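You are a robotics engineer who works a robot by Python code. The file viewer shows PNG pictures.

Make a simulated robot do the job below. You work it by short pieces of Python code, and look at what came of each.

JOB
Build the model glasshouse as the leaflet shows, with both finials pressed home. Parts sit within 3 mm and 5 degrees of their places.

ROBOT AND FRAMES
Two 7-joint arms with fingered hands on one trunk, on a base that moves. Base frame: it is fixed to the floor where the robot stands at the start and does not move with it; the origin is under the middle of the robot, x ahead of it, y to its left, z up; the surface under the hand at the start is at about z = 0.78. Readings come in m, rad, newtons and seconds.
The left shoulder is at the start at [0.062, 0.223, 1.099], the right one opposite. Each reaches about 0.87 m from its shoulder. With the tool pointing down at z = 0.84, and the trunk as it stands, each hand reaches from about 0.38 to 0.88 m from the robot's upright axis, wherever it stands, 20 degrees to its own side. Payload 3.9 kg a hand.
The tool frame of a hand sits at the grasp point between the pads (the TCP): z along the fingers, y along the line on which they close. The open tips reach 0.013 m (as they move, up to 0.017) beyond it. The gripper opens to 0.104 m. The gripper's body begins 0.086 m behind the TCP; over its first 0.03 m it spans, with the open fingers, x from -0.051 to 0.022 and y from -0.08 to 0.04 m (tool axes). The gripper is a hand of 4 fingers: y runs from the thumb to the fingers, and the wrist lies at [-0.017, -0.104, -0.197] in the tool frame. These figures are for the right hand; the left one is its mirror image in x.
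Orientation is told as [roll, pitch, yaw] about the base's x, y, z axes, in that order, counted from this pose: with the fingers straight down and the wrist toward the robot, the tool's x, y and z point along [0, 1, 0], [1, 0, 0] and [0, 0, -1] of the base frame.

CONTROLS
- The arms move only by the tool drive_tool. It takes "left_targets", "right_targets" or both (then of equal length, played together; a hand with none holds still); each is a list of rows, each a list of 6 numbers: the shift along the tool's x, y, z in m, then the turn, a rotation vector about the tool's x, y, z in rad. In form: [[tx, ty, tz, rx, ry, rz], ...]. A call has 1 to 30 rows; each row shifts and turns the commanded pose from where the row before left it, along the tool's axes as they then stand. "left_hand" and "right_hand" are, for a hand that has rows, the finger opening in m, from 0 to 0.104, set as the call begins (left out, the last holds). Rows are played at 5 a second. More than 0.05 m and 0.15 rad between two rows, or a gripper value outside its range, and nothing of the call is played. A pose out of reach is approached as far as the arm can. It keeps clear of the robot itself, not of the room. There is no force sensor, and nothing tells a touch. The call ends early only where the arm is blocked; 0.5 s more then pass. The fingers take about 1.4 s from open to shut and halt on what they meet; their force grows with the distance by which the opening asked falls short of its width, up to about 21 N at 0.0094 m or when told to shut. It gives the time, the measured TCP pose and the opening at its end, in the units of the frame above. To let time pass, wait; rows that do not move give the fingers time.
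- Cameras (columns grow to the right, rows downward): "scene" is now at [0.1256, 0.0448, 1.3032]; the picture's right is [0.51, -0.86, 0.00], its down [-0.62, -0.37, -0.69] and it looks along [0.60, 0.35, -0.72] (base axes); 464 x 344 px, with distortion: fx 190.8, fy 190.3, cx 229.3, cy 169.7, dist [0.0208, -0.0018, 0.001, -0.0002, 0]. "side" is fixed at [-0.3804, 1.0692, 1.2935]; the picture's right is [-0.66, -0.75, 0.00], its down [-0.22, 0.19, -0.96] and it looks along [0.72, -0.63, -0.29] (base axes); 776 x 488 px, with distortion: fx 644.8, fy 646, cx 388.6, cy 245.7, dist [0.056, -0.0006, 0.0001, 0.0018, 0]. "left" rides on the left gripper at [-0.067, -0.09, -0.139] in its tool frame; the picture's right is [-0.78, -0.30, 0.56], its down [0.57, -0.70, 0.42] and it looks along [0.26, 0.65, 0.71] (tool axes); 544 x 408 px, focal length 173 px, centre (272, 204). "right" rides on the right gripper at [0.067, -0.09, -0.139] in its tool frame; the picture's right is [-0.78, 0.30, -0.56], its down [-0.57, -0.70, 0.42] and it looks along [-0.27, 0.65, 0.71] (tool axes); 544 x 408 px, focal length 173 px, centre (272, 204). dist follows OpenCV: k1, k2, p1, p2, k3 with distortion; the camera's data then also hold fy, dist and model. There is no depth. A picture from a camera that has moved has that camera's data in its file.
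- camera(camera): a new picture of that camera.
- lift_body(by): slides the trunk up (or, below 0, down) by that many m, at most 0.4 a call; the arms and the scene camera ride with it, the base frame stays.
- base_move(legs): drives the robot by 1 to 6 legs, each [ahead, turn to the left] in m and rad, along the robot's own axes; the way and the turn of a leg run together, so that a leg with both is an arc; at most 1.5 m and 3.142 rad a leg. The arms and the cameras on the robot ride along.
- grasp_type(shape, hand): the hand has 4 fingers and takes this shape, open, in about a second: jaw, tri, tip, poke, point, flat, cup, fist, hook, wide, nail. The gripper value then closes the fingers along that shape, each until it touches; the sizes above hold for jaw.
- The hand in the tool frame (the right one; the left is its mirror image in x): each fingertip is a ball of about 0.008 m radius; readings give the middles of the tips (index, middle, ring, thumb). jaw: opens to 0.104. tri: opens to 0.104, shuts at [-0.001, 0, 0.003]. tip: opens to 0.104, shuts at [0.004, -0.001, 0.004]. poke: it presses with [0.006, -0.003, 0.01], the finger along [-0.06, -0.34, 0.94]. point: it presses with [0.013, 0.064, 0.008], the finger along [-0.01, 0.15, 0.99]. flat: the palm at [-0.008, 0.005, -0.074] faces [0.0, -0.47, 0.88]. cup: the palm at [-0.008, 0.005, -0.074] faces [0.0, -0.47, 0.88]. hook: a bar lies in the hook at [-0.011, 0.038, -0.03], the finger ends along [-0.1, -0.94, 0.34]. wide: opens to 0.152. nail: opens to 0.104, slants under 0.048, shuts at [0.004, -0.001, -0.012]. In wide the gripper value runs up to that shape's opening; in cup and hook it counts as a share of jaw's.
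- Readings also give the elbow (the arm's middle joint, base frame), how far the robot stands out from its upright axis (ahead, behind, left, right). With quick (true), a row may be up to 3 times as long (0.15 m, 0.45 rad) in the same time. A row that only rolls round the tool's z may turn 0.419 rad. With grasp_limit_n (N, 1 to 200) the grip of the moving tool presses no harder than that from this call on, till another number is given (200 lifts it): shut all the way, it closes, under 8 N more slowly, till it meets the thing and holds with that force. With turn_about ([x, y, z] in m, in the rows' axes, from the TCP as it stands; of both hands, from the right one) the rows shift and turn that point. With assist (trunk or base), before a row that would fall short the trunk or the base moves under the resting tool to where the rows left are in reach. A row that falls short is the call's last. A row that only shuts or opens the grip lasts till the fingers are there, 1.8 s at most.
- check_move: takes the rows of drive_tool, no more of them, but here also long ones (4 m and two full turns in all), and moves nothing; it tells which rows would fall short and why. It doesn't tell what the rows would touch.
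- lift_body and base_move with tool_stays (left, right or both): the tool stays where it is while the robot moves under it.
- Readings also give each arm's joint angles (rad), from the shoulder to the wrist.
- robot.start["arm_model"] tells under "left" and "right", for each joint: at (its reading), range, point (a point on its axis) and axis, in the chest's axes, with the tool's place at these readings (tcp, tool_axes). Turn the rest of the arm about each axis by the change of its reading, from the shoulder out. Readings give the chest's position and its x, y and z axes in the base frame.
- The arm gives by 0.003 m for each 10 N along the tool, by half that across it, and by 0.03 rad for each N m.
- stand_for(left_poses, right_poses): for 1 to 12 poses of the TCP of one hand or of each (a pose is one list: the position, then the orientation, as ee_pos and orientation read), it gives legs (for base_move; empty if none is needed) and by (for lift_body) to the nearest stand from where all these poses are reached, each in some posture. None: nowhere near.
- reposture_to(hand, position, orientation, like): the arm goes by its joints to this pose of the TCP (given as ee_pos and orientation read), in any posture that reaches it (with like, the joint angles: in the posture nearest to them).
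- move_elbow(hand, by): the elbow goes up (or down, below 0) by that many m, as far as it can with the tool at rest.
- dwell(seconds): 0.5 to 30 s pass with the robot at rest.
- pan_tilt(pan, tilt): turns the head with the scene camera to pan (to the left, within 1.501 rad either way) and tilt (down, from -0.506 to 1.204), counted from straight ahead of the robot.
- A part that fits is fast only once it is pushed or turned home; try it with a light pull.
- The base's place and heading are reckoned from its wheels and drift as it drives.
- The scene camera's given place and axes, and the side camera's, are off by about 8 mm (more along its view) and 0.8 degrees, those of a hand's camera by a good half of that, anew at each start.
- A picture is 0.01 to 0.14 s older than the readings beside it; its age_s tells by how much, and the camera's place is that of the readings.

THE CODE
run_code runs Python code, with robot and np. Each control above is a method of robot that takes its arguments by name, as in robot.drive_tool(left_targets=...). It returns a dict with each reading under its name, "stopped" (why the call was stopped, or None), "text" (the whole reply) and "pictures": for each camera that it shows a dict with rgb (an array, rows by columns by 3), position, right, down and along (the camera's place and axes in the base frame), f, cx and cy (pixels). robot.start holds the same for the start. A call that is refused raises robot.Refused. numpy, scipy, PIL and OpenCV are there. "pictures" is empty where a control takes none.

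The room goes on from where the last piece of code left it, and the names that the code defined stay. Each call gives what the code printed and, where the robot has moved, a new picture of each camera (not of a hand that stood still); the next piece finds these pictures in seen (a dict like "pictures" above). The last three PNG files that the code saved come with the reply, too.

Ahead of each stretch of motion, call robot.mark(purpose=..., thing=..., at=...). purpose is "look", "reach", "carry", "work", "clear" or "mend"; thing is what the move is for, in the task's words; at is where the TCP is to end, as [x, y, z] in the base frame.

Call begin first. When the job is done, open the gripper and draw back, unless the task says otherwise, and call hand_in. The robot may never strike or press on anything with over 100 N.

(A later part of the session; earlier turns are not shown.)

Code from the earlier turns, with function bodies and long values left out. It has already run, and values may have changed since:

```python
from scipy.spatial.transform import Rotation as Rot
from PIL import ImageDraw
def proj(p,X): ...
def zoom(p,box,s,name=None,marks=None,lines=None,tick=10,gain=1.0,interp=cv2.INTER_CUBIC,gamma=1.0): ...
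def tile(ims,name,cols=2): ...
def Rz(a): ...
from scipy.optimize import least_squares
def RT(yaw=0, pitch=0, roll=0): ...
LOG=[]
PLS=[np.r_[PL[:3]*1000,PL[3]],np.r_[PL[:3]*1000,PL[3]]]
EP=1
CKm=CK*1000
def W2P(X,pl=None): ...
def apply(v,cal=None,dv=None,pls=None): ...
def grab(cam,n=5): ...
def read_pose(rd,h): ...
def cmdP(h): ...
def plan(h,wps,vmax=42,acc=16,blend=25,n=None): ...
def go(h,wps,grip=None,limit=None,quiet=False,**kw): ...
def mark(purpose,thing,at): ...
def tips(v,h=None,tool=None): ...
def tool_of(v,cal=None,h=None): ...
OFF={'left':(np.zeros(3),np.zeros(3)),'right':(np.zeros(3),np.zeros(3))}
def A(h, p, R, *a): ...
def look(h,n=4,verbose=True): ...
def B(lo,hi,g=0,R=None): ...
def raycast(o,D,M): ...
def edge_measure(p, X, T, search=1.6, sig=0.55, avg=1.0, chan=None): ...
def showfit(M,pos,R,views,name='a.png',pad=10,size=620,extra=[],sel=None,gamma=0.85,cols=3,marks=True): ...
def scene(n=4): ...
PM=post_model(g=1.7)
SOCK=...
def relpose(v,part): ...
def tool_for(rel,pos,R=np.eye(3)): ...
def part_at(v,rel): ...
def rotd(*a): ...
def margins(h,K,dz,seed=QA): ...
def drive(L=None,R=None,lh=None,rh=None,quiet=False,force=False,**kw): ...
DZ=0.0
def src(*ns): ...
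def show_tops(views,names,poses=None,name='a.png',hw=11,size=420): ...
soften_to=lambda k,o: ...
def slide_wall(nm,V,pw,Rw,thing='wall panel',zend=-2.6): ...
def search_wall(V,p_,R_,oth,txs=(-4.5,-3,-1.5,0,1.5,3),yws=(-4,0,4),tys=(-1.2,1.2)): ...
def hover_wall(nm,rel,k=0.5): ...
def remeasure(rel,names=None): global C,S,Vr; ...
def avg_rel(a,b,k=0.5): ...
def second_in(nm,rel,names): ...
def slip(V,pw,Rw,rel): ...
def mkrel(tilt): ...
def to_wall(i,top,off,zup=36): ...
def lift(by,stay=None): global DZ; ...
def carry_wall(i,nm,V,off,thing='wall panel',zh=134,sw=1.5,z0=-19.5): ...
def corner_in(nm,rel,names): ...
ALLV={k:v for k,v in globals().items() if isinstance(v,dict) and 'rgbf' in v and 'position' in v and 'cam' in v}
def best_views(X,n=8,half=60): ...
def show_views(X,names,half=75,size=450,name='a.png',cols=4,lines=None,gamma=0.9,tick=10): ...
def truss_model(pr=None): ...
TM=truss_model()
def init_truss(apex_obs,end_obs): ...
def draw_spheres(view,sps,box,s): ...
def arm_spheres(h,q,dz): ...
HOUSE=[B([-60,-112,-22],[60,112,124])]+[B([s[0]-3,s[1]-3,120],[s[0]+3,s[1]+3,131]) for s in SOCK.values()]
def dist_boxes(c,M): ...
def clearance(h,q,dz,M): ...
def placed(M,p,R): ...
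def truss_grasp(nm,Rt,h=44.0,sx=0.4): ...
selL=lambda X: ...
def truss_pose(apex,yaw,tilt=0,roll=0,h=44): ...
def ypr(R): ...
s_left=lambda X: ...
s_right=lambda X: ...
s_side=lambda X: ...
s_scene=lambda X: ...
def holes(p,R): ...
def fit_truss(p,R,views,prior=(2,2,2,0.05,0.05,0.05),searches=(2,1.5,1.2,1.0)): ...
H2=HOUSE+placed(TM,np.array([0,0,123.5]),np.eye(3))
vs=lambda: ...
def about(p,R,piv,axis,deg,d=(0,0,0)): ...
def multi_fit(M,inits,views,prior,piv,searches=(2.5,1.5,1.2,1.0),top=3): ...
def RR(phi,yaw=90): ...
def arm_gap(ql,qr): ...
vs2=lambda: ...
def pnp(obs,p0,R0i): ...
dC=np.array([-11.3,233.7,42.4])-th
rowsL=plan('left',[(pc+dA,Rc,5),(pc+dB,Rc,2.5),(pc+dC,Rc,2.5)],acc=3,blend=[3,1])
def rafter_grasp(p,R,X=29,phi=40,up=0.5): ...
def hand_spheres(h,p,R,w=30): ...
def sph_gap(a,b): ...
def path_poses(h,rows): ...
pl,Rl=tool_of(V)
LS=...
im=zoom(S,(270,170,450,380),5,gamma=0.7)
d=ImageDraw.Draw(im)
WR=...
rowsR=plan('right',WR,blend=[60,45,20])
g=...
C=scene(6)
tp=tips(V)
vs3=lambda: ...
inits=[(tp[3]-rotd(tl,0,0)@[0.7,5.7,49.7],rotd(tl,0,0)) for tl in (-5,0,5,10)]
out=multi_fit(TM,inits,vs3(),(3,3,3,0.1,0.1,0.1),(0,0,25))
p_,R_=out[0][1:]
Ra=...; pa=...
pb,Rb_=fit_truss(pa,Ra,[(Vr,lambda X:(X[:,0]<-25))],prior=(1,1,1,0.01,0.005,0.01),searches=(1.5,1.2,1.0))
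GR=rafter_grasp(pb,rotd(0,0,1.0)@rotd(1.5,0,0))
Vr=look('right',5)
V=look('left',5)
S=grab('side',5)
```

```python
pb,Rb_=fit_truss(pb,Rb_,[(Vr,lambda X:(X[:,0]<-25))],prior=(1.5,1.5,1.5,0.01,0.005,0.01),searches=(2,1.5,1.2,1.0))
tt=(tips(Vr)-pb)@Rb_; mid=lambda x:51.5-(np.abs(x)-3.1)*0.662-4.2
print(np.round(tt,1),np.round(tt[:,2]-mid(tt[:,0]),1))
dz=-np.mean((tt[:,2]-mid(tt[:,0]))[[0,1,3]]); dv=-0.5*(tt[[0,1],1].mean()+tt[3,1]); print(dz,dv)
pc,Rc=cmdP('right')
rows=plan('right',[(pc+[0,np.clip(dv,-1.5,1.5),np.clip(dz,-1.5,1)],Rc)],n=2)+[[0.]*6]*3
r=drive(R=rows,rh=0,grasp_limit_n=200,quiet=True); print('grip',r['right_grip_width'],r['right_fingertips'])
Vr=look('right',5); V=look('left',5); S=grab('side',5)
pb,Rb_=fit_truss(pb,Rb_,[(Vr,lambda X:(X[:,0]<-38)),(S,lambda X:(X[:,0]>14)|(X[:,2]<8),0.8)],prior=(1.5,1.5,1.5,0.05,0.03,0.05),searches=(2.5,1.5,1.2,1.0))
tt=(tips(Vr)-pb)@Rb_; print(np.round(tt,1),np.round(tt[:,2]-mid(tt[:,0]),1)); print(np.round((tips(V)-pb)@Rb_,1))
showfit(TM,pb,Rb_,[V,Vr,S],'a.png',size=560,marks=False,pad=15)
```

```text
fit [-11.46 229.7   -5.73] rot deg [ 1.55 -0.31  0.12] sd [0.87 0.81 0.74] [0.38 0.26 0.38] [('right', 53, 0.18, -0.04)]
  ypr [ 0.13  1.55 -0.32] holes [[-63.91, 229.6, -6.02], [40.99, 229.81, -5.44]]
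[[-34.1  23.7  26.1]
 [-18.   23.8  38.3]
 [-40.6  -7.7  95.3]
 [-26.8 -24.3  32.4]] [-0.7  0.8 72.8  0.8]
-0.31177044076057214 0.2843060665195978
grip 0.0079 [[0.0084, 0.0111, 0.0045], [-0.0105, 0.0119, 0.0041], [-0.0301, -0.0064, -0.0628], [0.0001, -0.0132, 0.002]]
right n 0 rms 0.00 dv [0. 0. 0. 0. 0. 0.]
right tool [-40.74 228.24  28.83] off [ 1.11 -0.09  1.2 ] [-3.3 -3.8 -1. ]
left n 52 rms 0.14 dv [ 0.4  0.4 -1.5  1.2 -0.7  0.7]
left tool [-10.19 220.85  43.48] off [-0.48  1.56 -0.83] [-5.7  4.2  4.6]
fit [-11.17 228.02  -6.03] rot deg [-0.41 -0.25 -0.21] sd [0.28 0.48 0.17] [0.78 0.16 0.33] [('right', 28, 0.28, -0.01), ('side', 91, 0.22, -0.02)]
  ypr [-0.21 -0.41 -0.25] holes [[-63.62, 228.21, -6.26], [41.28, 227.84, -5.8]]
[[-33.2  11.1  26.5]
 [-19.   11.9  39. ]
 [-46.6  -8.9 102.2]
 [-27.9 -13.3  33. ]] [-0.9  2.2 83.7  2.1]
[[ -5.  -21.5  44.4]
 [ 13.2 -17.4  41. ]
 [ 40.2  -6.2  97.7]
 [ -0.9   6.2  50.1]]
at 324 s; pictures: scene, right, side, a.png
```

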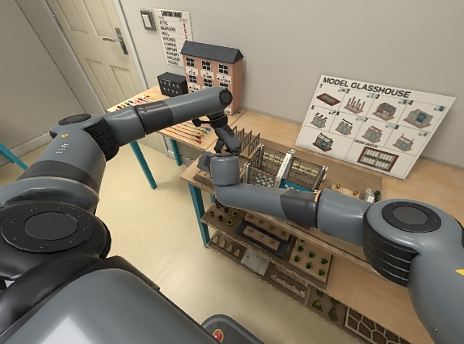

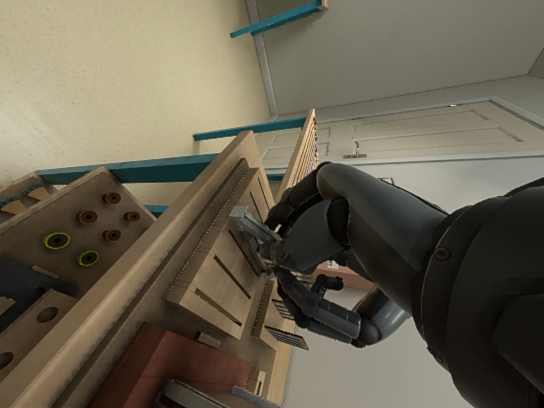

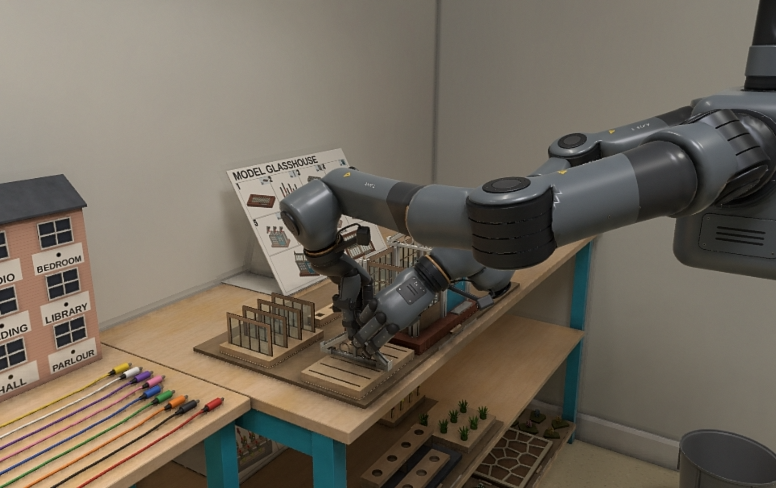

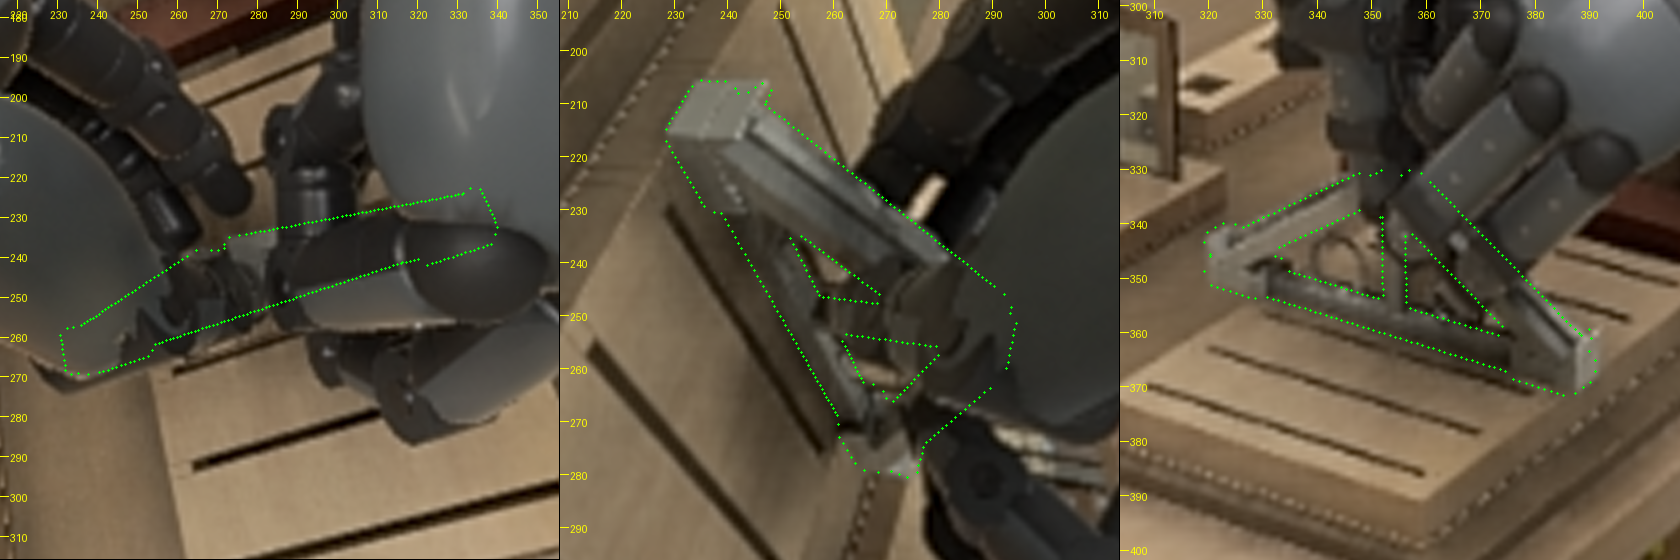

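```python
relR=relpose(Vr,(pb,Rb_))
pc,Rc=cmdP('left'); mark('mend','truss',pc+[2,3,10])
rowsL=plan('left',[(pc+[2,3,10],Rc)],vmax=2.5,acc=3)
pr_,Rr_=cmdP('right'); rowsR=plan('right',[(pr_+[0,0,-1.0],Rr_)],n=3)
r=drive(L=rowsL,R=rowsR,quiet=True); print(r['right_grip_width'],r['right_fingertips'],r['left_fingertips'])
Vr=look('right',5); V=look('left',5); S=grab('side',5)
pb,Rb_=fit_truss(pb,Rb_,[(Vr,lambda X:(X[:,0]<-38)),(S,lambda X:(X[:,0]>14)|(X[:,2]<8),0.8)],prior=(2,2,2,0.05,0.05,0.05),searches=(3,2,1.5,1.2,1.0))
tt=(tips(Vr)-pb)@Rb_; print(np.round(tt,1),np.round(tt[:,2]-mid(tt[:,0]),1)); print(np.round((tips(V)-pb)@Rb_,1))
showfit(TM,pb,Rb_,[V,Vr,S],'a.png',size=560,marks=False,pad=15)
```

```text
0.0082 [[0.0084, 0.0111, 0.0045], [-0.0105, 0.0109, 0.0036], [-0.0303, -0.0038, -0.0647], [0.0001, -0.0132, 0.002]] [[-0.0078, 0.0137, 0.0033], [0.0111, 0.0132, 0.0038], [0.0302, -0.0066, -0.0538], [0.0001, -0.0153, 0.0029]]
right n 0 rms 0.00 dv [0. 0. 0. 0. 0. 0.]
right tool [-41.85 227.29  27.69] off [ 0.   -1.04  1.07] [-1.8 -3.8 -2.1]
left n 48 rms 0.16 dv [ 0.2  1.1 -1.2  1.4 -0.2  0.7]
left tool [ -7.15 223.74  53.49] off [ 0.56  1.44 -0.82] [-5.4  4.8  3.7]
fit [-12.68 227.66  -5.73] rot deg [ 1.6  -0.73  0.38] sd [0.25 0.41 0.16] [0.75 0.14 0.34] [('right', 31, 0.11, -0.01), ('side', 93, 0.3, -0.15)]
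  ypr [ 0.39  1.6  -0.73] holes [[-65.12, 227.32, -6.4], [39.77, 228.0, -5.06]]
[[-32.5  11.8  24.9]
 [-18.5  11.8  37.6]
 [-46.6  -2.9 103. ]
 [-27.4 -12.4  32.2]] [-2.9  0.5 84.4  1. ]
[[ -0.1 -16.4  54.7]
 [ 18.  -12.6  51. ]
 [ 45.6   0.3 107.1]
 [  3.7  13.1  59.4]]
at 325 s; pictures: scene, left, side, a.png
```

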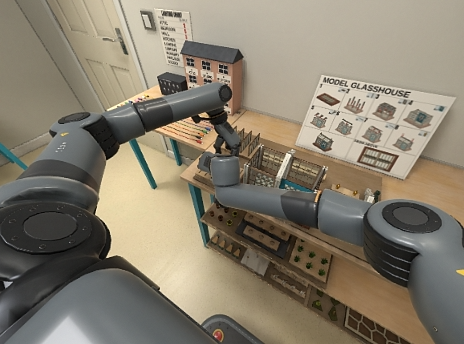

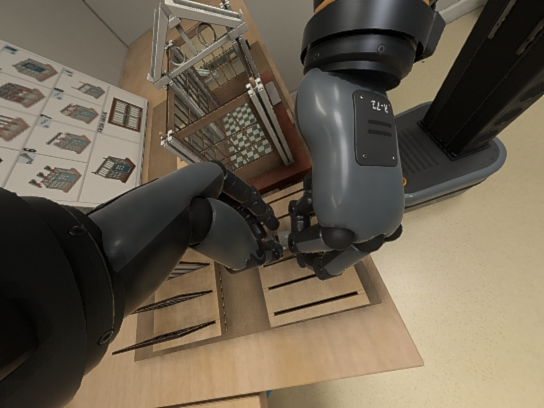

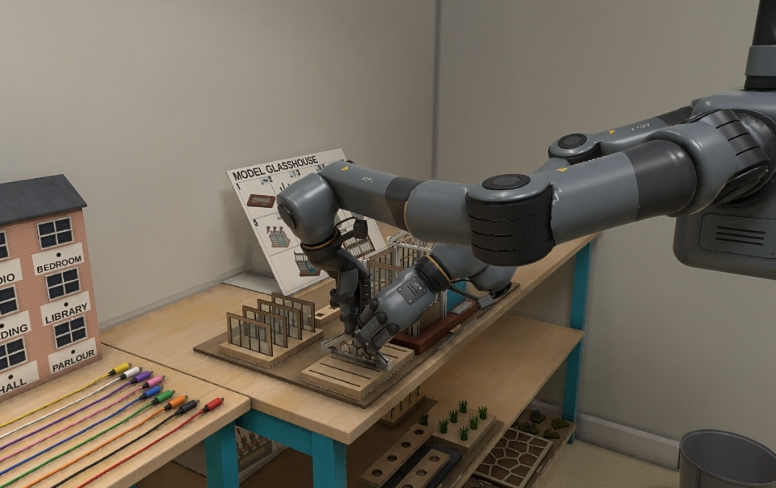

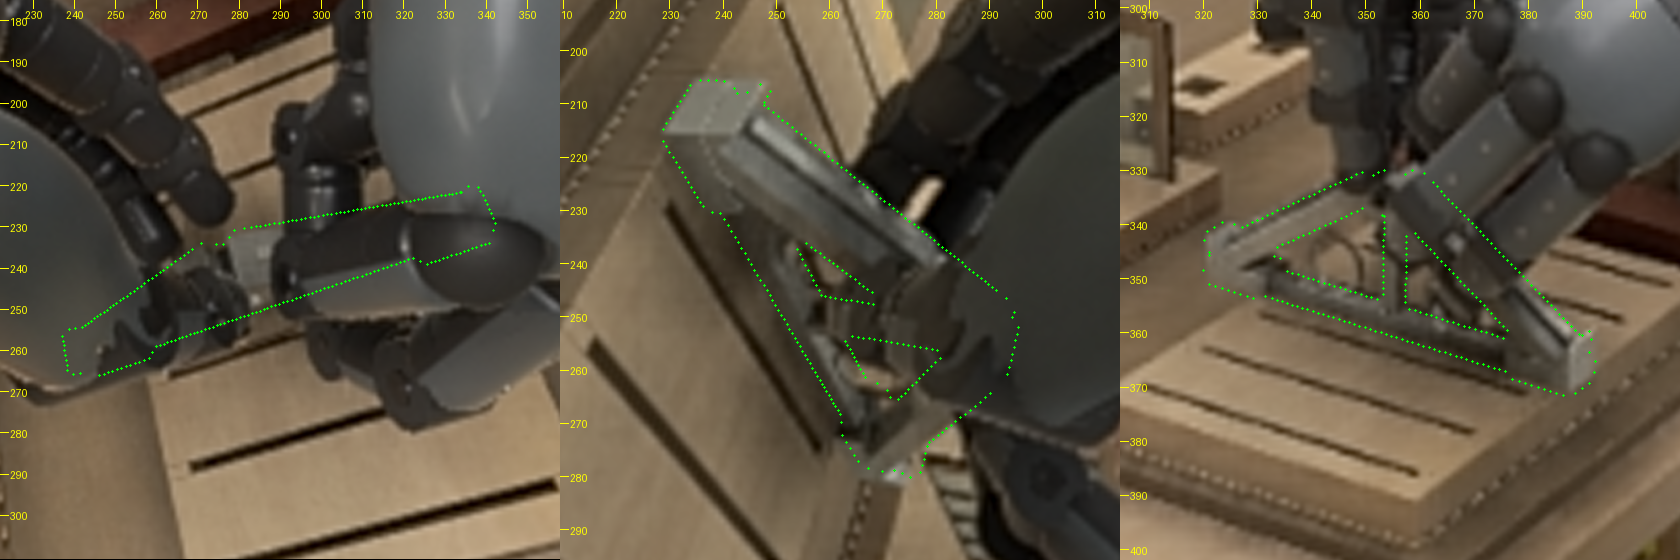

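```python
relR=relpose(Vr,(pb,Rb_)); ALLV.update(VT8=V)
OFF['left']=(np.array([-0.5,1.5,0.0]),np.array([0.001,0.001,0.002])); OFF['right']=(np.array([0.7,0.5,0.3]),np.array([-0.001,-0.001,0.]))
pc,Rc=cmdP('left'); pr_,Rr_=cmdP('right')
WL=[(pc+[8,3,26],Rc,14),(np.array([70,225,150]),rotd(0,6,0)@RT(-85,6),36),(np.array([135,160,210]),RT(-90),36)]
Tb=tool_for(relR,[0,104.8,140]); print(np.round(Tb[0],1))
WR=[(pr_+[0,0,12],Rr_,7),(pr_+[0,0,168],Rr_,32),A('right',Tb[0]+[0,0,14],Tb[1],28),A('right',*Tb,9)]
rowsL=plan('left',WL,blend=[10,40]); rowsR=[[0.]*6]*4+plan('right',WR,blend=[0,18,10])
PLs=path_poses('left',rowsL); PRs=path_poses('right',rowsR); PLs+=[PLs[-1]]*(len(PRs)-len(PLs))
print(len(rowsL),len(rowsR),[round(sph_gap(hand_spheres('left',*a,12),hand_spheres('right',*b,10))) for a,b in zip(PLs,PRs)])
print([round(min(dist_boxes(c,H2)-r_ for c,r_ in hand_spheres('right',*b,10))) for b in PRs])
print([round(min(dist_boxes(c,H2+placed(TM,b[0]+b[1]@relR[0],b[1]@relR[1]))-r_ for c,r_ in hand_spheres('left',*a,12))) for a,b in zip(PLs,PRs)])
mark('carry','truss',tool_for(relR,[0,104.8,124])[0])
r=drive(L=rowsL,R=rowsR,quiet=True)
V=look('left',6); Vr=look('right',6); S=grab('side',6); C=scene(6); print(r['right_fingertips'])
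p_,R_=part_at(Vr,relR); print(np.round(p_,1),ypr(R_))
showfit(TM,p_,R_,[V,Vr,S,C],'a.png',size=700,cols=2,marks=False)
```

```text
[-28.7 105.6 173.8]
10 18 [18, 22, 32, 56, 84, 114, 140, 159, 160, 142, 123, 114, 118, 127, 134, 132, 133, 134]
[50, 50, 50, 50, 51, 53, 58, 70, 71, 83, 100, 100, 80, 62, 52, 45, 37, 32]
[10, 20, 33, 58, 66, 74, 79, 90, 99, 103, 97, 82, 73, 65, 64, 69, 74, 78]
Traceback (most recent call last):
  File "code184", line 13, in <module>
    r=drive(L=rowsL,R=rowsR,quiet=True)
  File "code54", line 11, in drive
    if 'fall short' in c: raise RuntimeError(c)
                          ^^^^^^^^^^^^^^^^^^^^^
RuntimeError: left hand would fall short: row 9 (row 9: the arm is stretched; short by 0.005 m and 0.0 rad; no clear posture reaches the last pose from here; it does with the base 0.1 m ahead and 0.0 to the left; it does with the tool turned by [0.454, -0.244, 0.0] rad about the base axes; with assist the robot looks for a place from which the rows are in reach)
right hand would fall short: row 11 (row 11: the arm would meet the other arm; short by 0.016 m and 0.0 rad; another posture of the arm reaches the last pose; with assist the robot looks for a place from which the rows are in reach)
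left fingertips at the last pose, as now bent (base frame): [[0.545, 0.433, 1.016], [0.564, 0.438, 1.016], [0.576, 0.463, 1.074], [0.545, 0.462, 1.017]]
right fingertips at the last pose, as now bent (base frame): [[0.401, 0.358, 0.977], [0.415, 0.362, 0.989], [0.391, 0.339, 1.054], [0.413, 0.336, 0.984]]
at 325 s; pictures: scene, side
```

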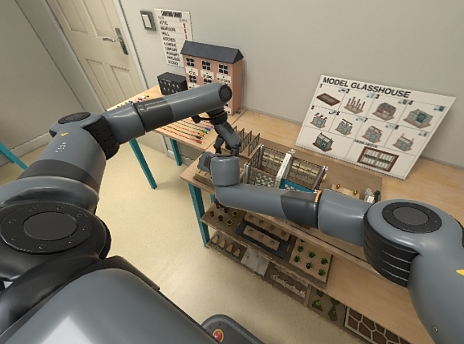

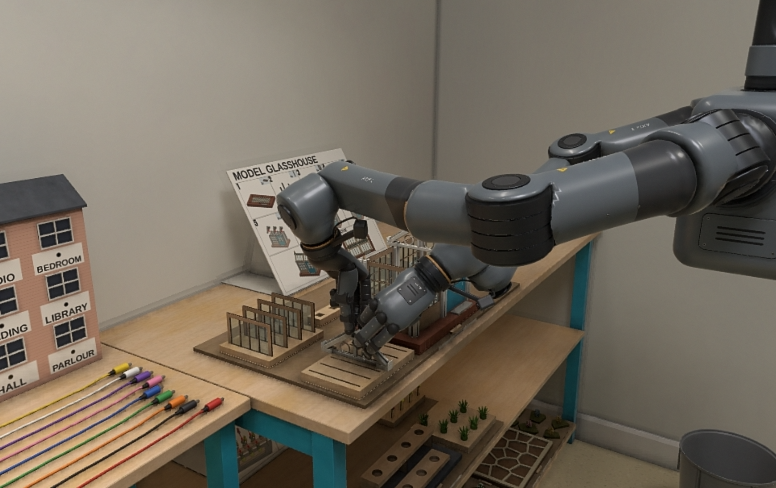

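```python
WR=[(pr_+[0,0,12],Rr_,7),(pr_+[2,-40,85],Rr_,30),(np.array([-32,172,192]),Rr_,30),A('right',Tb[0]+[0,0,15],Tb[1],26),A('right',*Tb,9)]
mR,QR=margins('right',{i:w[:2] for i,w in enumerate(WR)},DZ); print(np.round(mR,2))
def all_sph(h,q,p,R,w=12): return hand_spheres(h,p,R,w)+[s for L_ in arm_spheres(h,q,DZ)[0].values() for s in L_]
RS=[all_sph('right',q,w[0],w[1]) for q,w in zip(QR,WR)]
for x,yw,pt in (([160,170,125],0,0),([150,200,140],-10,0),([140,200,170],-20,0),([130,220,170],-30,0),([110,240,170],-45,0),([90,250,190],-60,0),([60,270,200],-80,0),([150,190,190],0,10),([140,210,200],-15,10)):
    Rl=RT(yw,pt); m,Q=margins('left',{0:(x,Rl)},DZ); LS=all_sph('left',Q[0],np.array(x,float),Rl)
    cam=np.array(x)+Rl@[-67,-90,-139]; print(x,yw,pt,np.round(m,2),'cam',np.round(cam),[round(sph_gap(LS,s)) for s in RS],round(min(dist_boxes(c,H2+placed(TM,np.array([0,105,150.]),np.eye(3)))-r_ for c,r_ in LS)))
```

```text
[0.35 0.57 0.69 0.68 0.69]
[160, 170, 125] 0 0 [1.01] cam [ 70. 103. 264.] [76, 51, -17, 17, 28] 64
[150, 200, 140] -10 0 [1.01] cam [ 50. 150. 279.] [106, 81, 16, 49, 58] 74
[140, 200, 170] -20 0 [1.01] cam [ 33. 168. 309.] [134, 107, 48, 56, 66] 100
[130, 220, 170] -30 0 [1.08] cam [ 19. 207. 309.] [138, 99, 41, 68, 77] 109
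[110, 240, 170] -45 0 [0.93] cam [ -1. 256. 309.] [144, 104, 50, 102, 109] 106
[90, 250, 190] -60 0 [0.72] cam [-13. 294. 329.] [140, 115, 88, 129, 131] 107
[60, 270, 200] -80 0 [0.46] cam [-22. 347. 339.] [121, 89, 73, 108, 108] 119
[150, 190, 190] 0 10 [0.88] cam [ 86. 123. 343.] [141, 114, 61, 92, 104] 98
[140, 210, 200] -15 10 [0.88] cam [ 60. 162. 353.] [160, 138, 82, 105, 114] 115
at 325 s; pictures: none, as the robot has not moved
```

```python
pc,Rc=cmdP('left')
XO,RO=np.array([100,236,178.]),RT(-52)
m,Q=margins('left',{0:(XO,RO)},DZ); LS=all_sph('left',Q[0],XO,RO); print(m,[round(sph_gap(LS,s)) for s in RS])
WL=[(pc+[8,3,26],Rc,14),(np.array([60,232,130]),rotd(0,5,0)@RT(-68,5),36),(XO,RO,36)]
rowsL=plan('left',WL,blend=[10,40]); rowsR=[[0.]*6]*5+plan('right',WR,blend=[0,25,16,10])
PLs=path_poses('left',rowsL); PRs=path_poses('right',rowsR); PLs+=[PLs[-1]]*(len(PRs)-len(PLs))
print(len(rowsL),len(rowsR),[round(sph_gap(hand_spheres('left',*a,12),hand_spheres('right',*b,10))) for a,b in zip(PLs,PRs)])
print([round(min(dist_boxes(c,H2)-r_ for c,r_ in hand_spheres('right',*b,10))) for b in PRs])
TC=np.array([[x,y,0] for x in (-68,-52,0,52,68) for y in (-7,7)])
print([round(min(dist_boxes(b[0]+b[1]@relR[0]+b[1]@relR[1]@c,H2) for c in TC)) for b in PRs])
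mark('carry','truss',tool_for(relR,[0,104.8,124])[0])
r=drive(L=rowsL,R=rowsR,quiet=True)
V=look('left',6); Vr=look('right',6); S=grab('side',6); C=scene(6); print(r['right_fingertips'])
p_,R_=part_at(Vr,relR); print(np.round(p_,1),ypr(R_))
showfit(TM,p_,R_,[V,Vr,S,C],'a.png',size=700,cols=2,marks=False)
```

```text
[0.844] [140, 112, 59, 113, 120]
9 18 [18, 23, 33, 58, 89, 107, 123, 129, 124, 116, 101, 83, 65, 75, 95, 111, 117, 120]
[50, 50, 50, 50, 50, 51, 53, 52, 50, 37, 37, 51, 67, 61, 53, 45, 37, 32]
[109, 109, 109, 109, 109, 109, 109, 103, 90, 76, 66, 61, 59, 44, 27, 23, 15, 9]
left n 42 rms 0.15 dv [ 0.1  0.4 -0.5  0.  -0.3 -0.6]
left tool [100.61 236.   174.61] off [ 0.61 -0.   -3.39] [-1.   1.4  1. ]
right n 31 rms 0.27 dv [ 0.7 -0.6 -0.4 -0.3  2.8  2.1]
right tool [-28.22 105.6  174.19] off [1.22 0.54 0.7 ] [ 5.4 -1.3 -3.7]
[[0.0084, 0.0111, 0.0045], [-0.0105, 0.0109, 0.0036], [-0.0303, -0.0038, -0.0647], [0.0001, -0.0132, 0.002]]
[  0.5 104.9 140.4] [-0.21  0.37 -0.02]
at 329 s; pictures: scene, right, left, side, a.png
```

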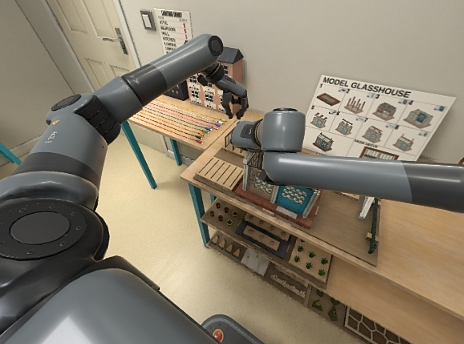

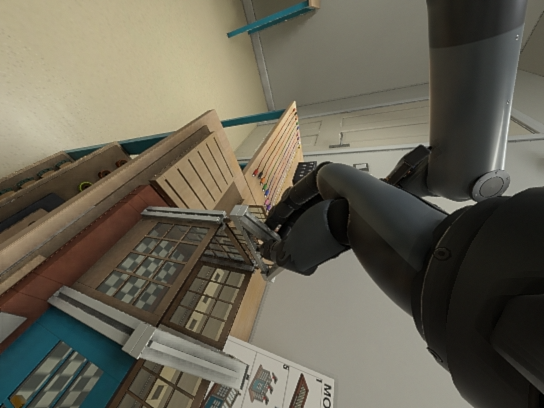

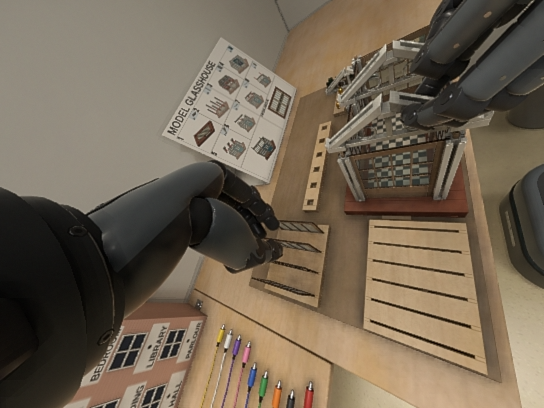

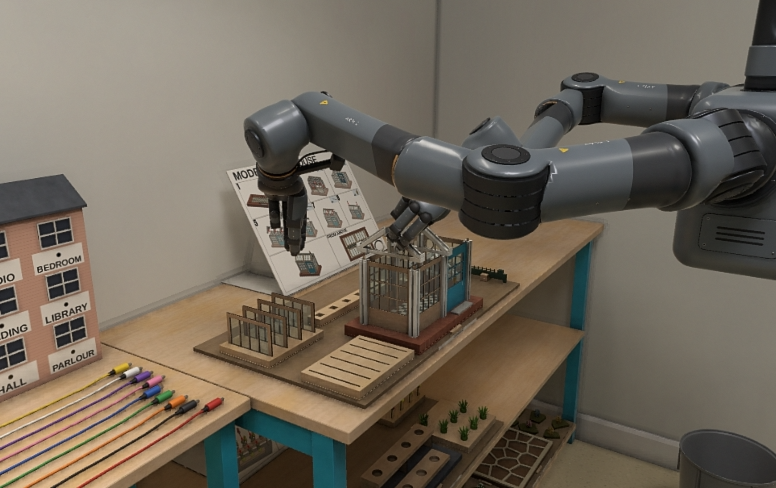

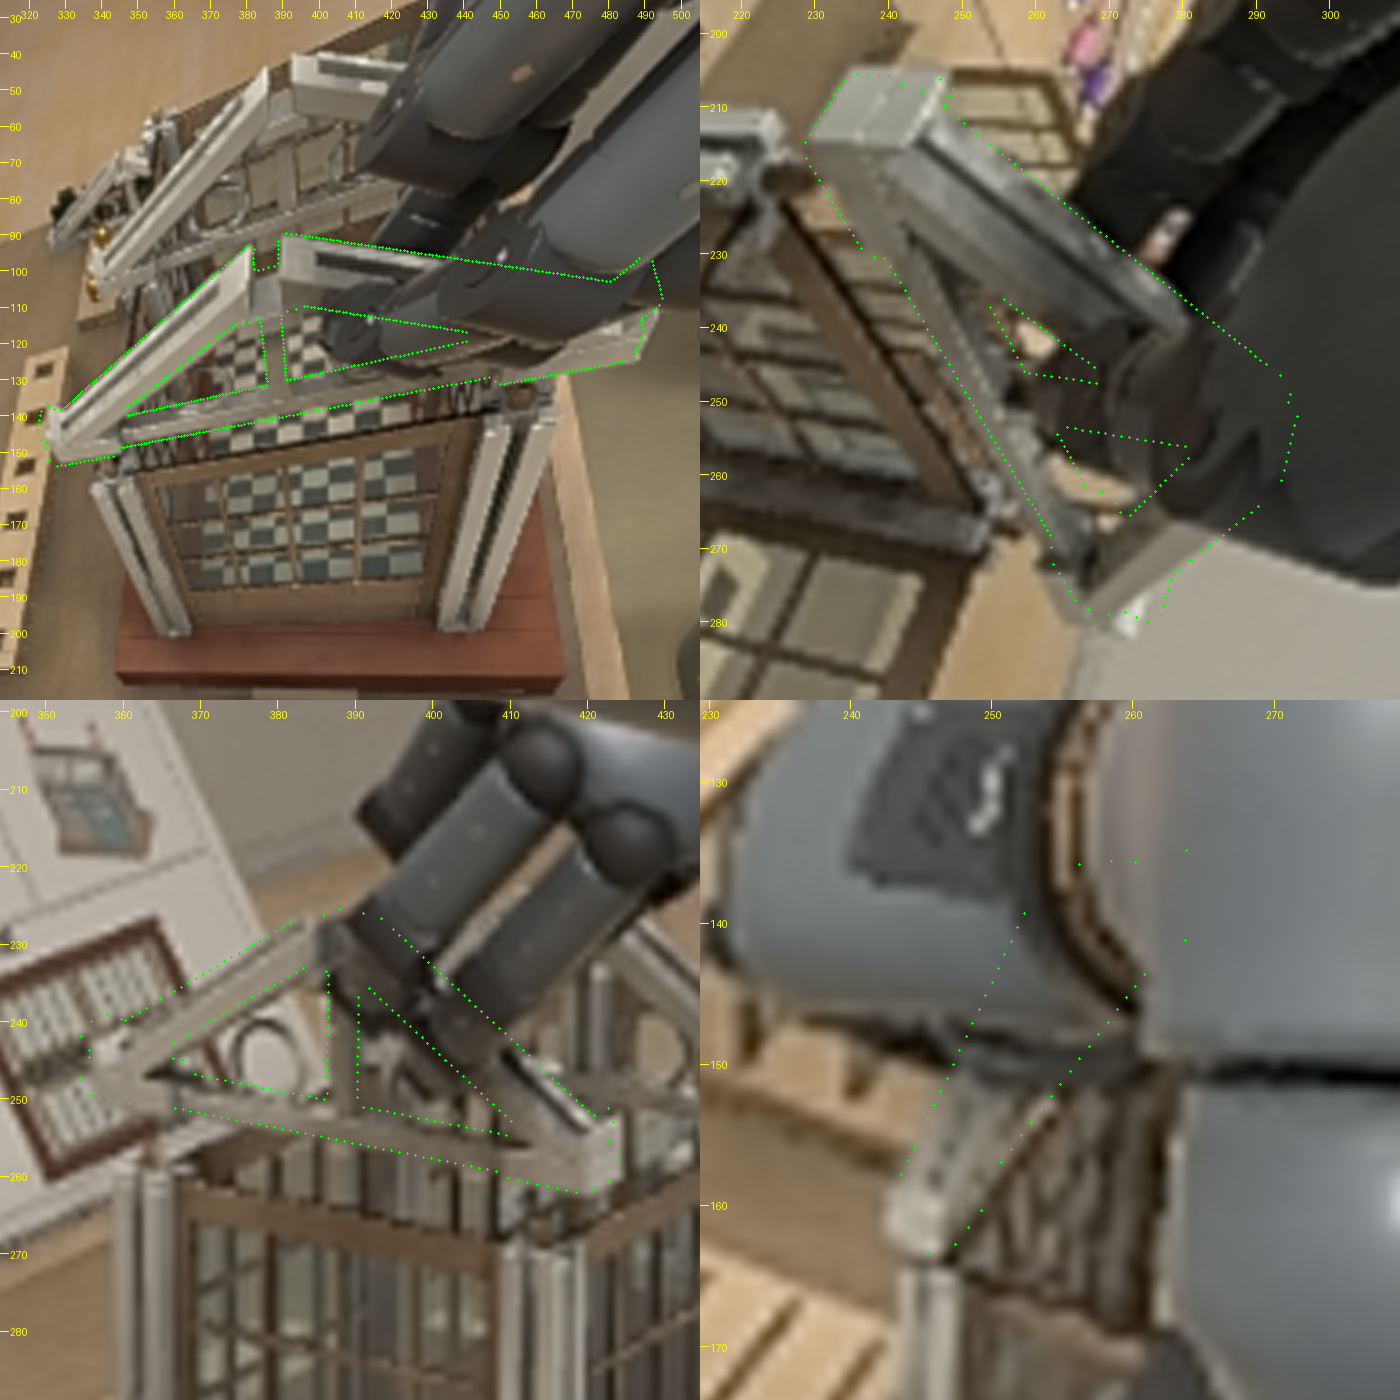

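```python
ALLV.update(VO1=V,VRp1=Vr,SD14=S)
show_tops([V,Vr,S],['NL','FL','NM','FM'],name='b.png',size=330)
sL=lambda X:(X[:,0]>-10)|(X[:,2]<0.5)
sR=lambda X:(X[:,0]<-36)|(X[:,2]<0.5)
sS=lambda X:(X[:,0]>12)|(X[:,2]<8)
pa,Ra=fit_truss(p_,R_,[(V,sL),(Vr,sR,0.8),(S,sS,0.8)])
fit_truss(pa,Ra,[(V,sL),(S,sS,0.8)]); fit_truss(pa,Ra,[(V,sL),(Vr,sR,0.8)]); fit_truss(pa,Ra,[(Vr,sR,0.8),(S,sS,0.8)])
pa,Ra=fit_truss(pa,Ra,[(V,sL),(Vr,sR,0.8),(S,sS,0.8)])
showfit(TM,pa,Ra,[V,Vr,S],'a.png',size=600)
print(len(HOUSE),[(np.round(c,1).tolist(),np.round(h_,1).tolist()) for c,h_,_,_ in HOUSE]); print([(np.round(c,1).tolist(),np.round(h_,1).tolist()) for c,h_,_,_ in PM]); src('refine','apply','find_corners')
```

```text
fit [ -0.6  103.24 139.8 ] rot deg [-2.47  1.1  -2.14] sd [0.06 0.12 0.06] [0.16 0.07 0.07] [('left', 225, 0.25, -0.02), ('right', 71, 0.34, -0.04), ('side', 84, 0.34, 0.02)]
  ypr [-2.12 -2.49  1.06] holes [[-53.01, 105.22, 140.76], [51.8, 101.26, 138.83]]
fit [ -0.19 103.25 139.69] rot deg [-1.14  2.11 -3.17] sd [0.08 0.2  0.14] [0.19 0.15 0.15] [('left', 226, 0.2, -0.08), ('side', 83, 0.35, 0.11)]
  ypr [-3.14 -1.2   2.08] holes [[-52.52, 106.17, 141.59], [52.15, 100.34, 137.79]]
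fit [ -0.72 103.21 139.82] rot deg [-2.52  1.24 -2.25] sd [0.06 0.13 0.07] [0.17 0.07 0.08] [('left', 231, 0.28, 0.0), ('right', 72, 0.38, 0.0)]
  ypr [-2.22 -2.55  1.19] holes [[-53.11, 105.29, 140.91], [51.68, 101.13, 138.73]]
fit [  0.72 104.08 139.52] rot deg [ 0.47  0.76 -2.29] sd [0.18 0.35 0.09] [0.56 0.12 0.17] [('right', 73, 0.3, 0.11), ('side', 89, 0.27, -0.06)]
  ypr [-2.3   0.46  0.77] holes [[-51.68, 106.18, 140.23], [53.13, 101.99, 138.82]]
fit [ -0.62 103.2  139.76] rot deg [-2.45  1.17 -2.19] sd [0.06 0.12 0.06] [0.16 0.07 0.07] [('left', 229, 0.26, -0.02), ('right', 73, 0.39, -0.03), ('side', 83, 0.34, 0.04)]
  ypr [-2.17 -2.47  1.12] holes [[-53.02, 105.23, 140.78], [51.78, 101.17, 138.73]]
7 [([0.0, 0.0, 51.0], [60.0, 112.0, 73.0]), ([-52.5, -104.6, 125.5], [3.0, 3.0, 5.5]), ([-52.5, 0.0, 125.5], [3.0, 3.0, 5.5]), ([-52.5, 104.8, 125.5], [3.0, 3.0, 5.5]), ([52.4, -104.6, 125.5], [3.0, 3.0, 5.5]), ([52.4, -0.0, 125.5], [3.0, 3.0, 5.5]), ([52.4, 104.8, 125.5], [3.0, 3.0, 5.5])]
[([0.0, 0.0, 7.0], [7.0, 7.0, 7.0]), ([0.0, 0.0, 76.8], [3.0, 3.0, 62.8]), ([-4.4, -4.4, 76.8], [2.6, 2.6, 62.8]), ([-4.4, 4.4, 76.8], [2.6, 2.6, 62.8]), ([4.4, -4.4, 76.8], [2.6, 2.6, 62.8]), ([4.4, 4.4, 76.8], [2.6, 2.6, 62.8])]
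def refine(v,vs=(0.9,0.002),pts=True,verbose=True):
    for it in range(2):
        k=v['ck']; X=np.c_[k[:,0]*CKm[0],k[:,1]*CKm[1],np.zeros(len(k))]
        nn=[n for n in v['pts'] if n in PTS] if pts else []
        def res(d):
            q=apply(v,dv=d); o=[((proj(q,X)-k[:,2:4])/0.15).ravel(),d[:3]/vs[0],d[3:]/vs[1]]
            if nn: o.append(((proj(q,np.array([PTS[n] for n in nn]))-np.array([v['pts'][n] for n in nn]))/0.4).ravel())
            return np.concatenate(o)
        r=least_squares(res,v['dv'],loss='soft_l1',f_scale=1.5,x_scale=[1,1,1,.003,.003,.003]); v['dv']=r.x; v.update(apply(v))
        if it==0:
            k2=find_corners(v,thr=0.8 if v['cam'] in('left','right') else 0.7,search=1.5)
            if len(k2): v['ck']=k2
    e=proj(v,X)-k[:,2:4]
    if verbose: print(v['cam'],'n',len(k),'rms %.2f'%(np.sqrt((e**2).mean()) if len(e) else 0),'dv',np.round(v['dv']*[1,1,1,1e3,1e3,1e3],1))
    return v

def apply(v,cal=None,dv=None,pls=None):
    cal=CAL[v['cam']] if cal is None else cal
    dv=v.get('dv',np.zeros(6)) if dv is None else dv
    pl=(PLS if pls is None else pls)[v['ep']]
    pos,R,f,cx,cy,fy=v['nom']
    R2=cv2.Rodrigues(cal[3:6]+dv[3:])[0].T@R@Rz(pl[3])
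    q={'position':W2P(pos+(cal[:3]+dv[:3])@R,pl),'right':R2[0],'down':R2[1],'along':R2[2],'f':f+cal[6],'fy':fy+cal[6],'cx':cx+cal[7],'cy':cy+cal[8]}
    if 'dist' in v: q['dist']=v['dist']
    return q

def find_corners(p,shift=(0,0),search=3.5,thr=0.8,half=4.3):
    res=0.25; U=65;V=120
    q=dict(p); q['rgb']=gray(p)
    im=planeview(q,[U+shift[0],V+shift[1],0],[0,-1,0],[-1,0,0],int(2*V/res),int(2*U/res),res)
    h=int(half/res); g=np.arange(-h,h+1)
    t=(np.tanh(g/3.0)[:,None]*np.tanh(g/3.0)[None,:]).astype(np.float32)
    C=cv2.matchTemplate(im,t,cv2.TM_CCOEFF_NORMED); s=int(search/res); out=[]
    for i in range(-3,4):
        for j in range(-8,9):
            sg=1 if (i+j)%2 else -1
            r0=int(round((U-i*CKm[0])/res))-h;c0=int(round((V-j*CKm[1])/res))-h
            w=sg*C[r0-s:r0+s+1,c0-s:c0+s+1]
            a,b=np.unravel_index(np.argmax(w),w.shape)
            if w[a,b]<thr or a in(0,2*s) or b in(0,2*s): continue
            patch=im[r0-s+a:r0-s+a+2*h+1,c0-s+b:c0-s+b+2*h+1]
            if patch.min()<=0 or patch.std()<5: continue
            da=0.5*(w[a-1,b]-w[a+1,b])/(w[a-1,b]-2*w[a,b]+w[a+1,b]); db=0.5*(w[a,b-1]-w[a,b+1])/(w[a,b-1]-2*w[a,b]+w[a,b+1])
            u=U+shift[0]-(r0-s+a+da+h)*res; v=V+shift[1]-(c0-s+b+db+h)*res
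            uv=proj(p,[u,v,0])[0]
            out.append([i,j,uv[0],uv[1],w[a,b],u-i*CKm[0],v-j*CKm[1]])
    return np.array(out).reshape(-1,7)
at 329 s; pictures: b.png, a.png
```

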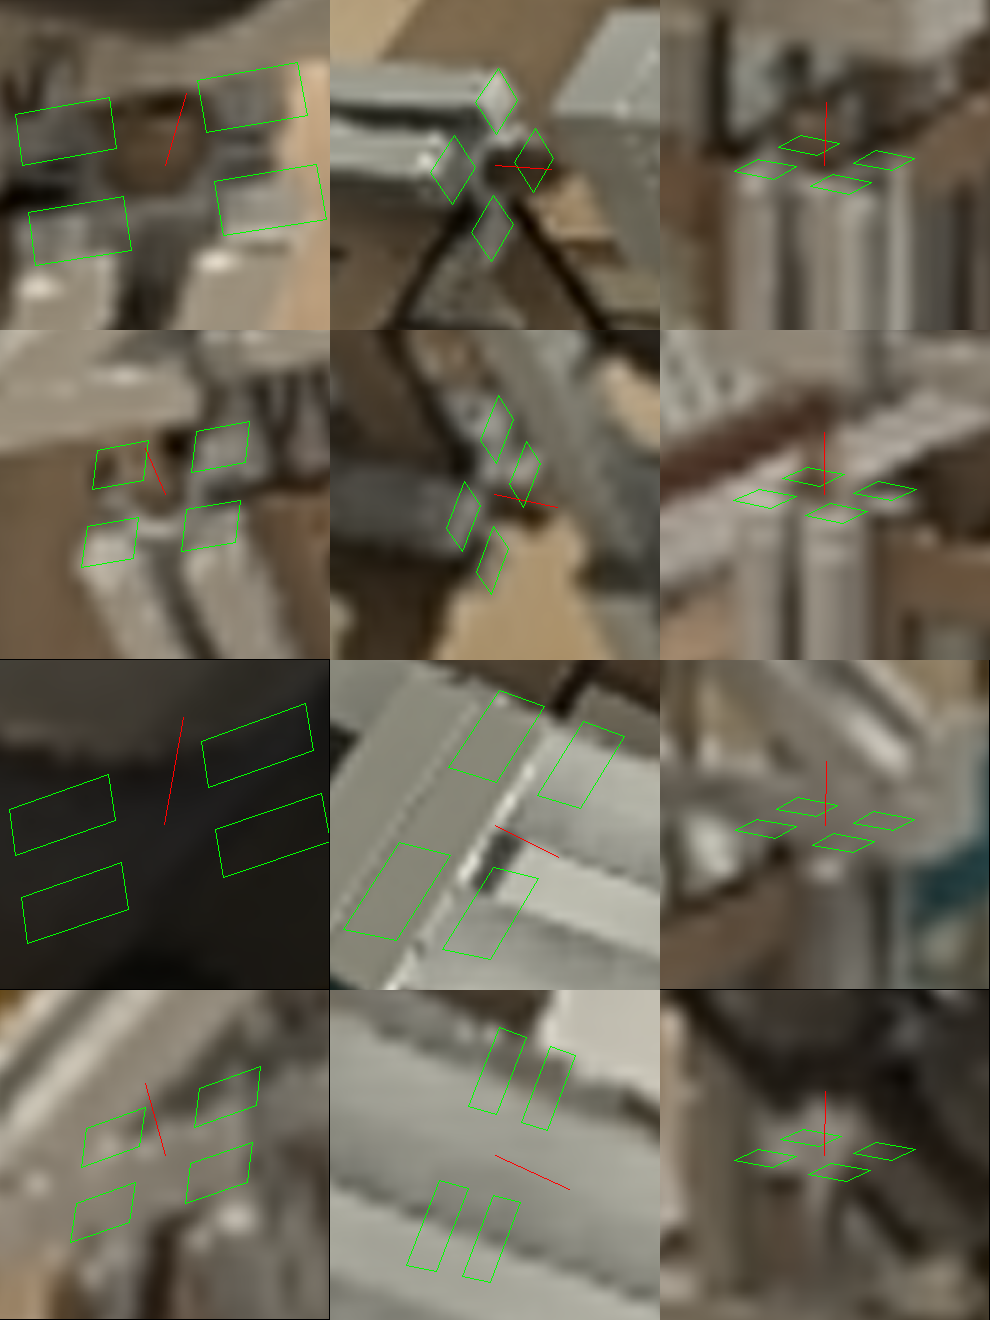

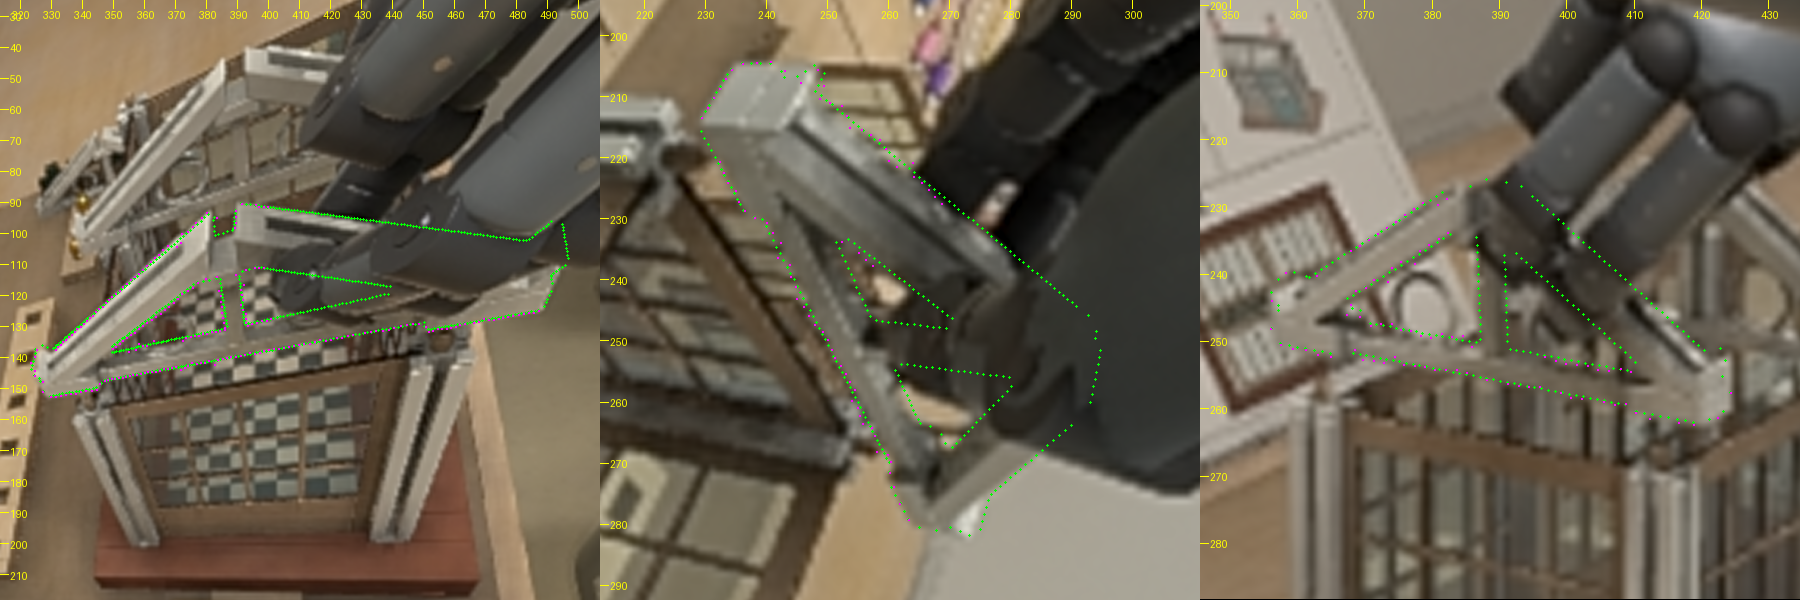

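```python
def post_boxes(nm,g,top=123.4):
    u,v_=SOCK[nm]; o=[B([u-3,v_-3,0],[u+3,v_+3,top-0.8],g)]
    for a in(-1,1):
        for b in(-1,1): o.append(B([u+min(a*2.2,a*7),v_+min(b*2.2,b*7),0],[u+max(a*2.2,a*7),v_+max(b*2.2,b*7),top],g))
    return o
SM=[b for i,nm in enumerate(SOCK) for b in post_boxes(nm,20+i)]
for u in(-52.5,52.4): SM+=[B([u-1.5,-102,0],[u+1.5,-3,122.4],30),B([u-1.5,3,0],[u+1.5,102,122.4],30)]
for v_ in(-104.6,104.8): SM.append(B([-49.5,v_-1.5,0],[49.5,v_+1.5,122.4],30))
BASEB=[B([-78.7,-131.4,-19],[78.6,131.5,0],31)]
def regroup(M,g): return [(c,hs,R,g) for c,hs,R,_ in M]
OCC=[]
def robot_spheres(v):
    rd=v['read']; out=[]
    for h in('left','right'):
        p,R=read_pose(rd,h); p=W2P(p); R=Rz(PLS[EP][3]).T@R
        if v['cam']==h: p,R=tool_of(v)
        ft=np.array(rd[h+'_fingertips'])*1000; w=max(ft[0,1]-ft[3,1]-17,-3)
        hs=hand_spheres(h,p,R,w); sp=arm_spheres(h,rd[h+'_joint angles'],v.get('dz',DZ))[0]
        if v['cam']==h: out+=hs[:-1]
        else: out+=hs+[s for L_ in sp.values() for s in L_]
    return out
def unhidden(v,X,pad=1.5,occ=None):
    if 'sph' not in v: v['dz']=v.get('dz',DZ); v['sph']=robot_spheres(v)
    o=v['position']; D=X-o; L=np.linalg.norm(D,axis=1); D=D/L[:,None]; ok=(D@v['along'])>0.3
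    for c,r_ in v['sph']:
        t=D@(c-o); d2=((c-o)@(c-o))-t*t; rr=(r_+pad)**2; ok&=~((d2<rr)&(t>0)&(t-np.sqrt(np.maximum(rr-d2,0))<L))
    if occ:
        t,f=raycast(o,D,occ); ok&=t>L-1.0
    return ok
def contour_pts(p,M,use,step=2.0):
    o=p['position']; Xs=[];Ts=[];Ns=[];Gs=[]
    for c,hs,Rb,g in M:
        if g not in use: continue
        Rb_=np.eye(3) if Rb is None else Rb; ob=(o-c)@Rb_
        for a in range(3):
            b,c_=(a+1)%3,(a+2)%3
            for sb in(-1,1):
                for sc_ in(-1,1):
                    if (sb*ob[b]>hs[b])==(sc_*ob[c_]>hs[c_]): continue
                    e=np.zeros(3);e[b]=sb*hs[b];e[c_]=sc_*hs[c_]; ta=np.eye(3)[a]
                    E=c+np.array([e-ta*hs[a],e+ta*hs[a]])@Rb_.T
                    if ((E-o)@p['along']).min()<20: continue
                    ends=proj(p,E); Lp=min(np.linalg.norm(ends[1]-ends[0]),500)
                    if Lp<3: continue
                    n=max(int((Lp-2.5)/step),1); f=(1-2.5/Lp)*(np.linspace(-1,1,n) if n>1 else np.zeros(1))
                    X=c+(e+f[:,None]*ta*hs[a])@Rb_.T; T=np.tile(Rb_[:,a],(n,1))
                    N=np.cross(X-o,T); N/=np.linalg.norm(N,axis=1,keepdims=True); ee=np.zeros(3);ee[b]=sb;ee[c_]=sc_
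                    N*=np.sign(N@(Rb_@ee))[:,None]; Xs.append(X);Ts.append(T);Ns.append(N);Gs.append(np.full(n,g))
    X,T,N,G=[np.concatenate(a) for a in(Xs,Ts,Ns,Gs)]; L=np.linalg.norm(X-o,axis=1); px=(L/p['f'])[:,None]
    cast=lambda Y:raycast(o,(Y-o)/np.linalg.norm(Y-o,axis=1,keepdims=True),M)
    t,f=cast(X-0.05*N); keep=(t>L-1.5)&(f//6==G)
    t,f=cast(X-1.2*px*N); keep&=(f//6==G)
    for k in(0.1,0.8,1.6):
        t,f=cast(X+k*px*N); keep&=(f<0)|((f//6!=G)&(t>L))
    keep&=unhidden(p,X,pad=3)
    return X[keep],T[keep],N[keep],G[keep]
USE=set(range(20,26))|{31}
def register(v,M=None,use=None,vs=(1.2,0.003),searches=(2,1.3,1.0),verbose=True,sig=0.5):
    M=(SM+BASEB+OCC) if M is None else M; use=USE if use is None else use; bias=0.
    for s in searches:
        X,T,N,G=contour_pts(v,M,use); q,n,st,ca,cb=edge_measure(v,X,T,search=s); k=st>6
        sg=np.sign(((proj(v,X+0.3*N)-proj(v,X))*n).sum(1))[k]; X,q,n,w=X[k],q[k],n[k],np.minimum(st[k]/20,1); G=G[k]
        ck=v['ck']; Xc=np.c_[ck[:,0]*CKm[0],ck[:,1]*CKm[1],np.zeros(len(ck))]
        def res(d,raw=False):
            u=apply(v,dv=d[:6]); e=((proj(u,X)-q)*n).sum(1)+sg*d[6]
            if raw: return e
            e=e*w/sig; e=np.sign(e)*np.sqrt(np.log1p(e*e))
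            ec=((proj(u,Xc)-ck[:,2:4])/0.3).ravel() if len(ck) else np.zeros(0); ec=np.sign(ec)*np.sqrt(np.log1p(ec*ec))
            return np.concatenate([e,ec,d[:3]/vs[0],d[3:6]/vs[1],[d[6]/0.2]])
        r_=least_squares(res,np.r_[v['dv'],bias],x_scale=[1,1,1,.003,.003,.003,1]); v['dv']=r_.x[:6]; bias=r_.x[6]; v.update(apply(v))
    v['reg']=(X,q); e=res(r_.x,True)
    if verbose: print('reg',v['cam'],len(X),'med %.2f bias %.2f'%(np.median(np.abs(e)) if len(e) else 0,bias),'dv',np.round(v['dv']*[1,1,1,1e3,1e3,1e3],1))
    return v
def showreg(views,name='a.png',size=800,cols=2):
    ims=[]
    for v in views:
        X,q=v['reg']; P_=proj(v,X); c=(P_.min(0)+P_.max(0))/2; hw=np.ptp(P_,axis=0).max()/2+8; s=size/(2*hw); box=(c[0]-hw,c[1]-hw,c[0]+hw,c[1]+hw)
        im=zoom(v,box,s,gamma=0.8,tick=20); d=ImageDraw.Draw(im)
        for a in (P_-box[:2])*s: d.ellipse([a[0]-1,a[1]-1,a[0]+1,a[1]+1],fill=(0,255,0))
        for a in (q-box[:2])*s: d.point([tuple(a),(a[0]+1,a[1]),(a[0],a[1]+1),(a[0]+1,a[1]+1)],fill=(255,0,255))
        ims.append(im)
    tile(ims,name,cols)
OCC=regroup(placed(TM,np.array([0,0,123.4]),np.eye(3)),40)
held=regroup(placed(TM,pa,Ra),41)
for v_ in (V,Vr,S): 
    print(np.round(v_['dv']*[1,1,1,1e3,1e3,1e3],1)); register(v_,SM+BASEB+OCC+held,vs=(1.2,0.003) if v_ is not S else (0.5,0.001))
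showreg([V,Vr],'a.png',850); show_tops([V,Vr,S],['NL','FL'],name='b.png',size=400)
```

```text
[ 0.1  0.4 -0.5  0.  -0.3 -0.6]
reg left 202 med 0.34 bias -0.01 dv [ 0.9  0.9  0.1  1.6 -1.3 -1.7]
[ 0.7 -0.6 -0.4 -0.3  2.8  2.1]
reg right 240 med 0.20 bias 0.36 dv [ 0.1  0.4  0.9 -0.1  3.   0.8]
[0. 0. 0. 0. 0. 0.]
reg side 226 med 0.17 bias -0.02 dv [ 0.2  0.2 -0.  -0.1 -0.3 -0. ]
at 329 s; pictures: a.png, b.png
```

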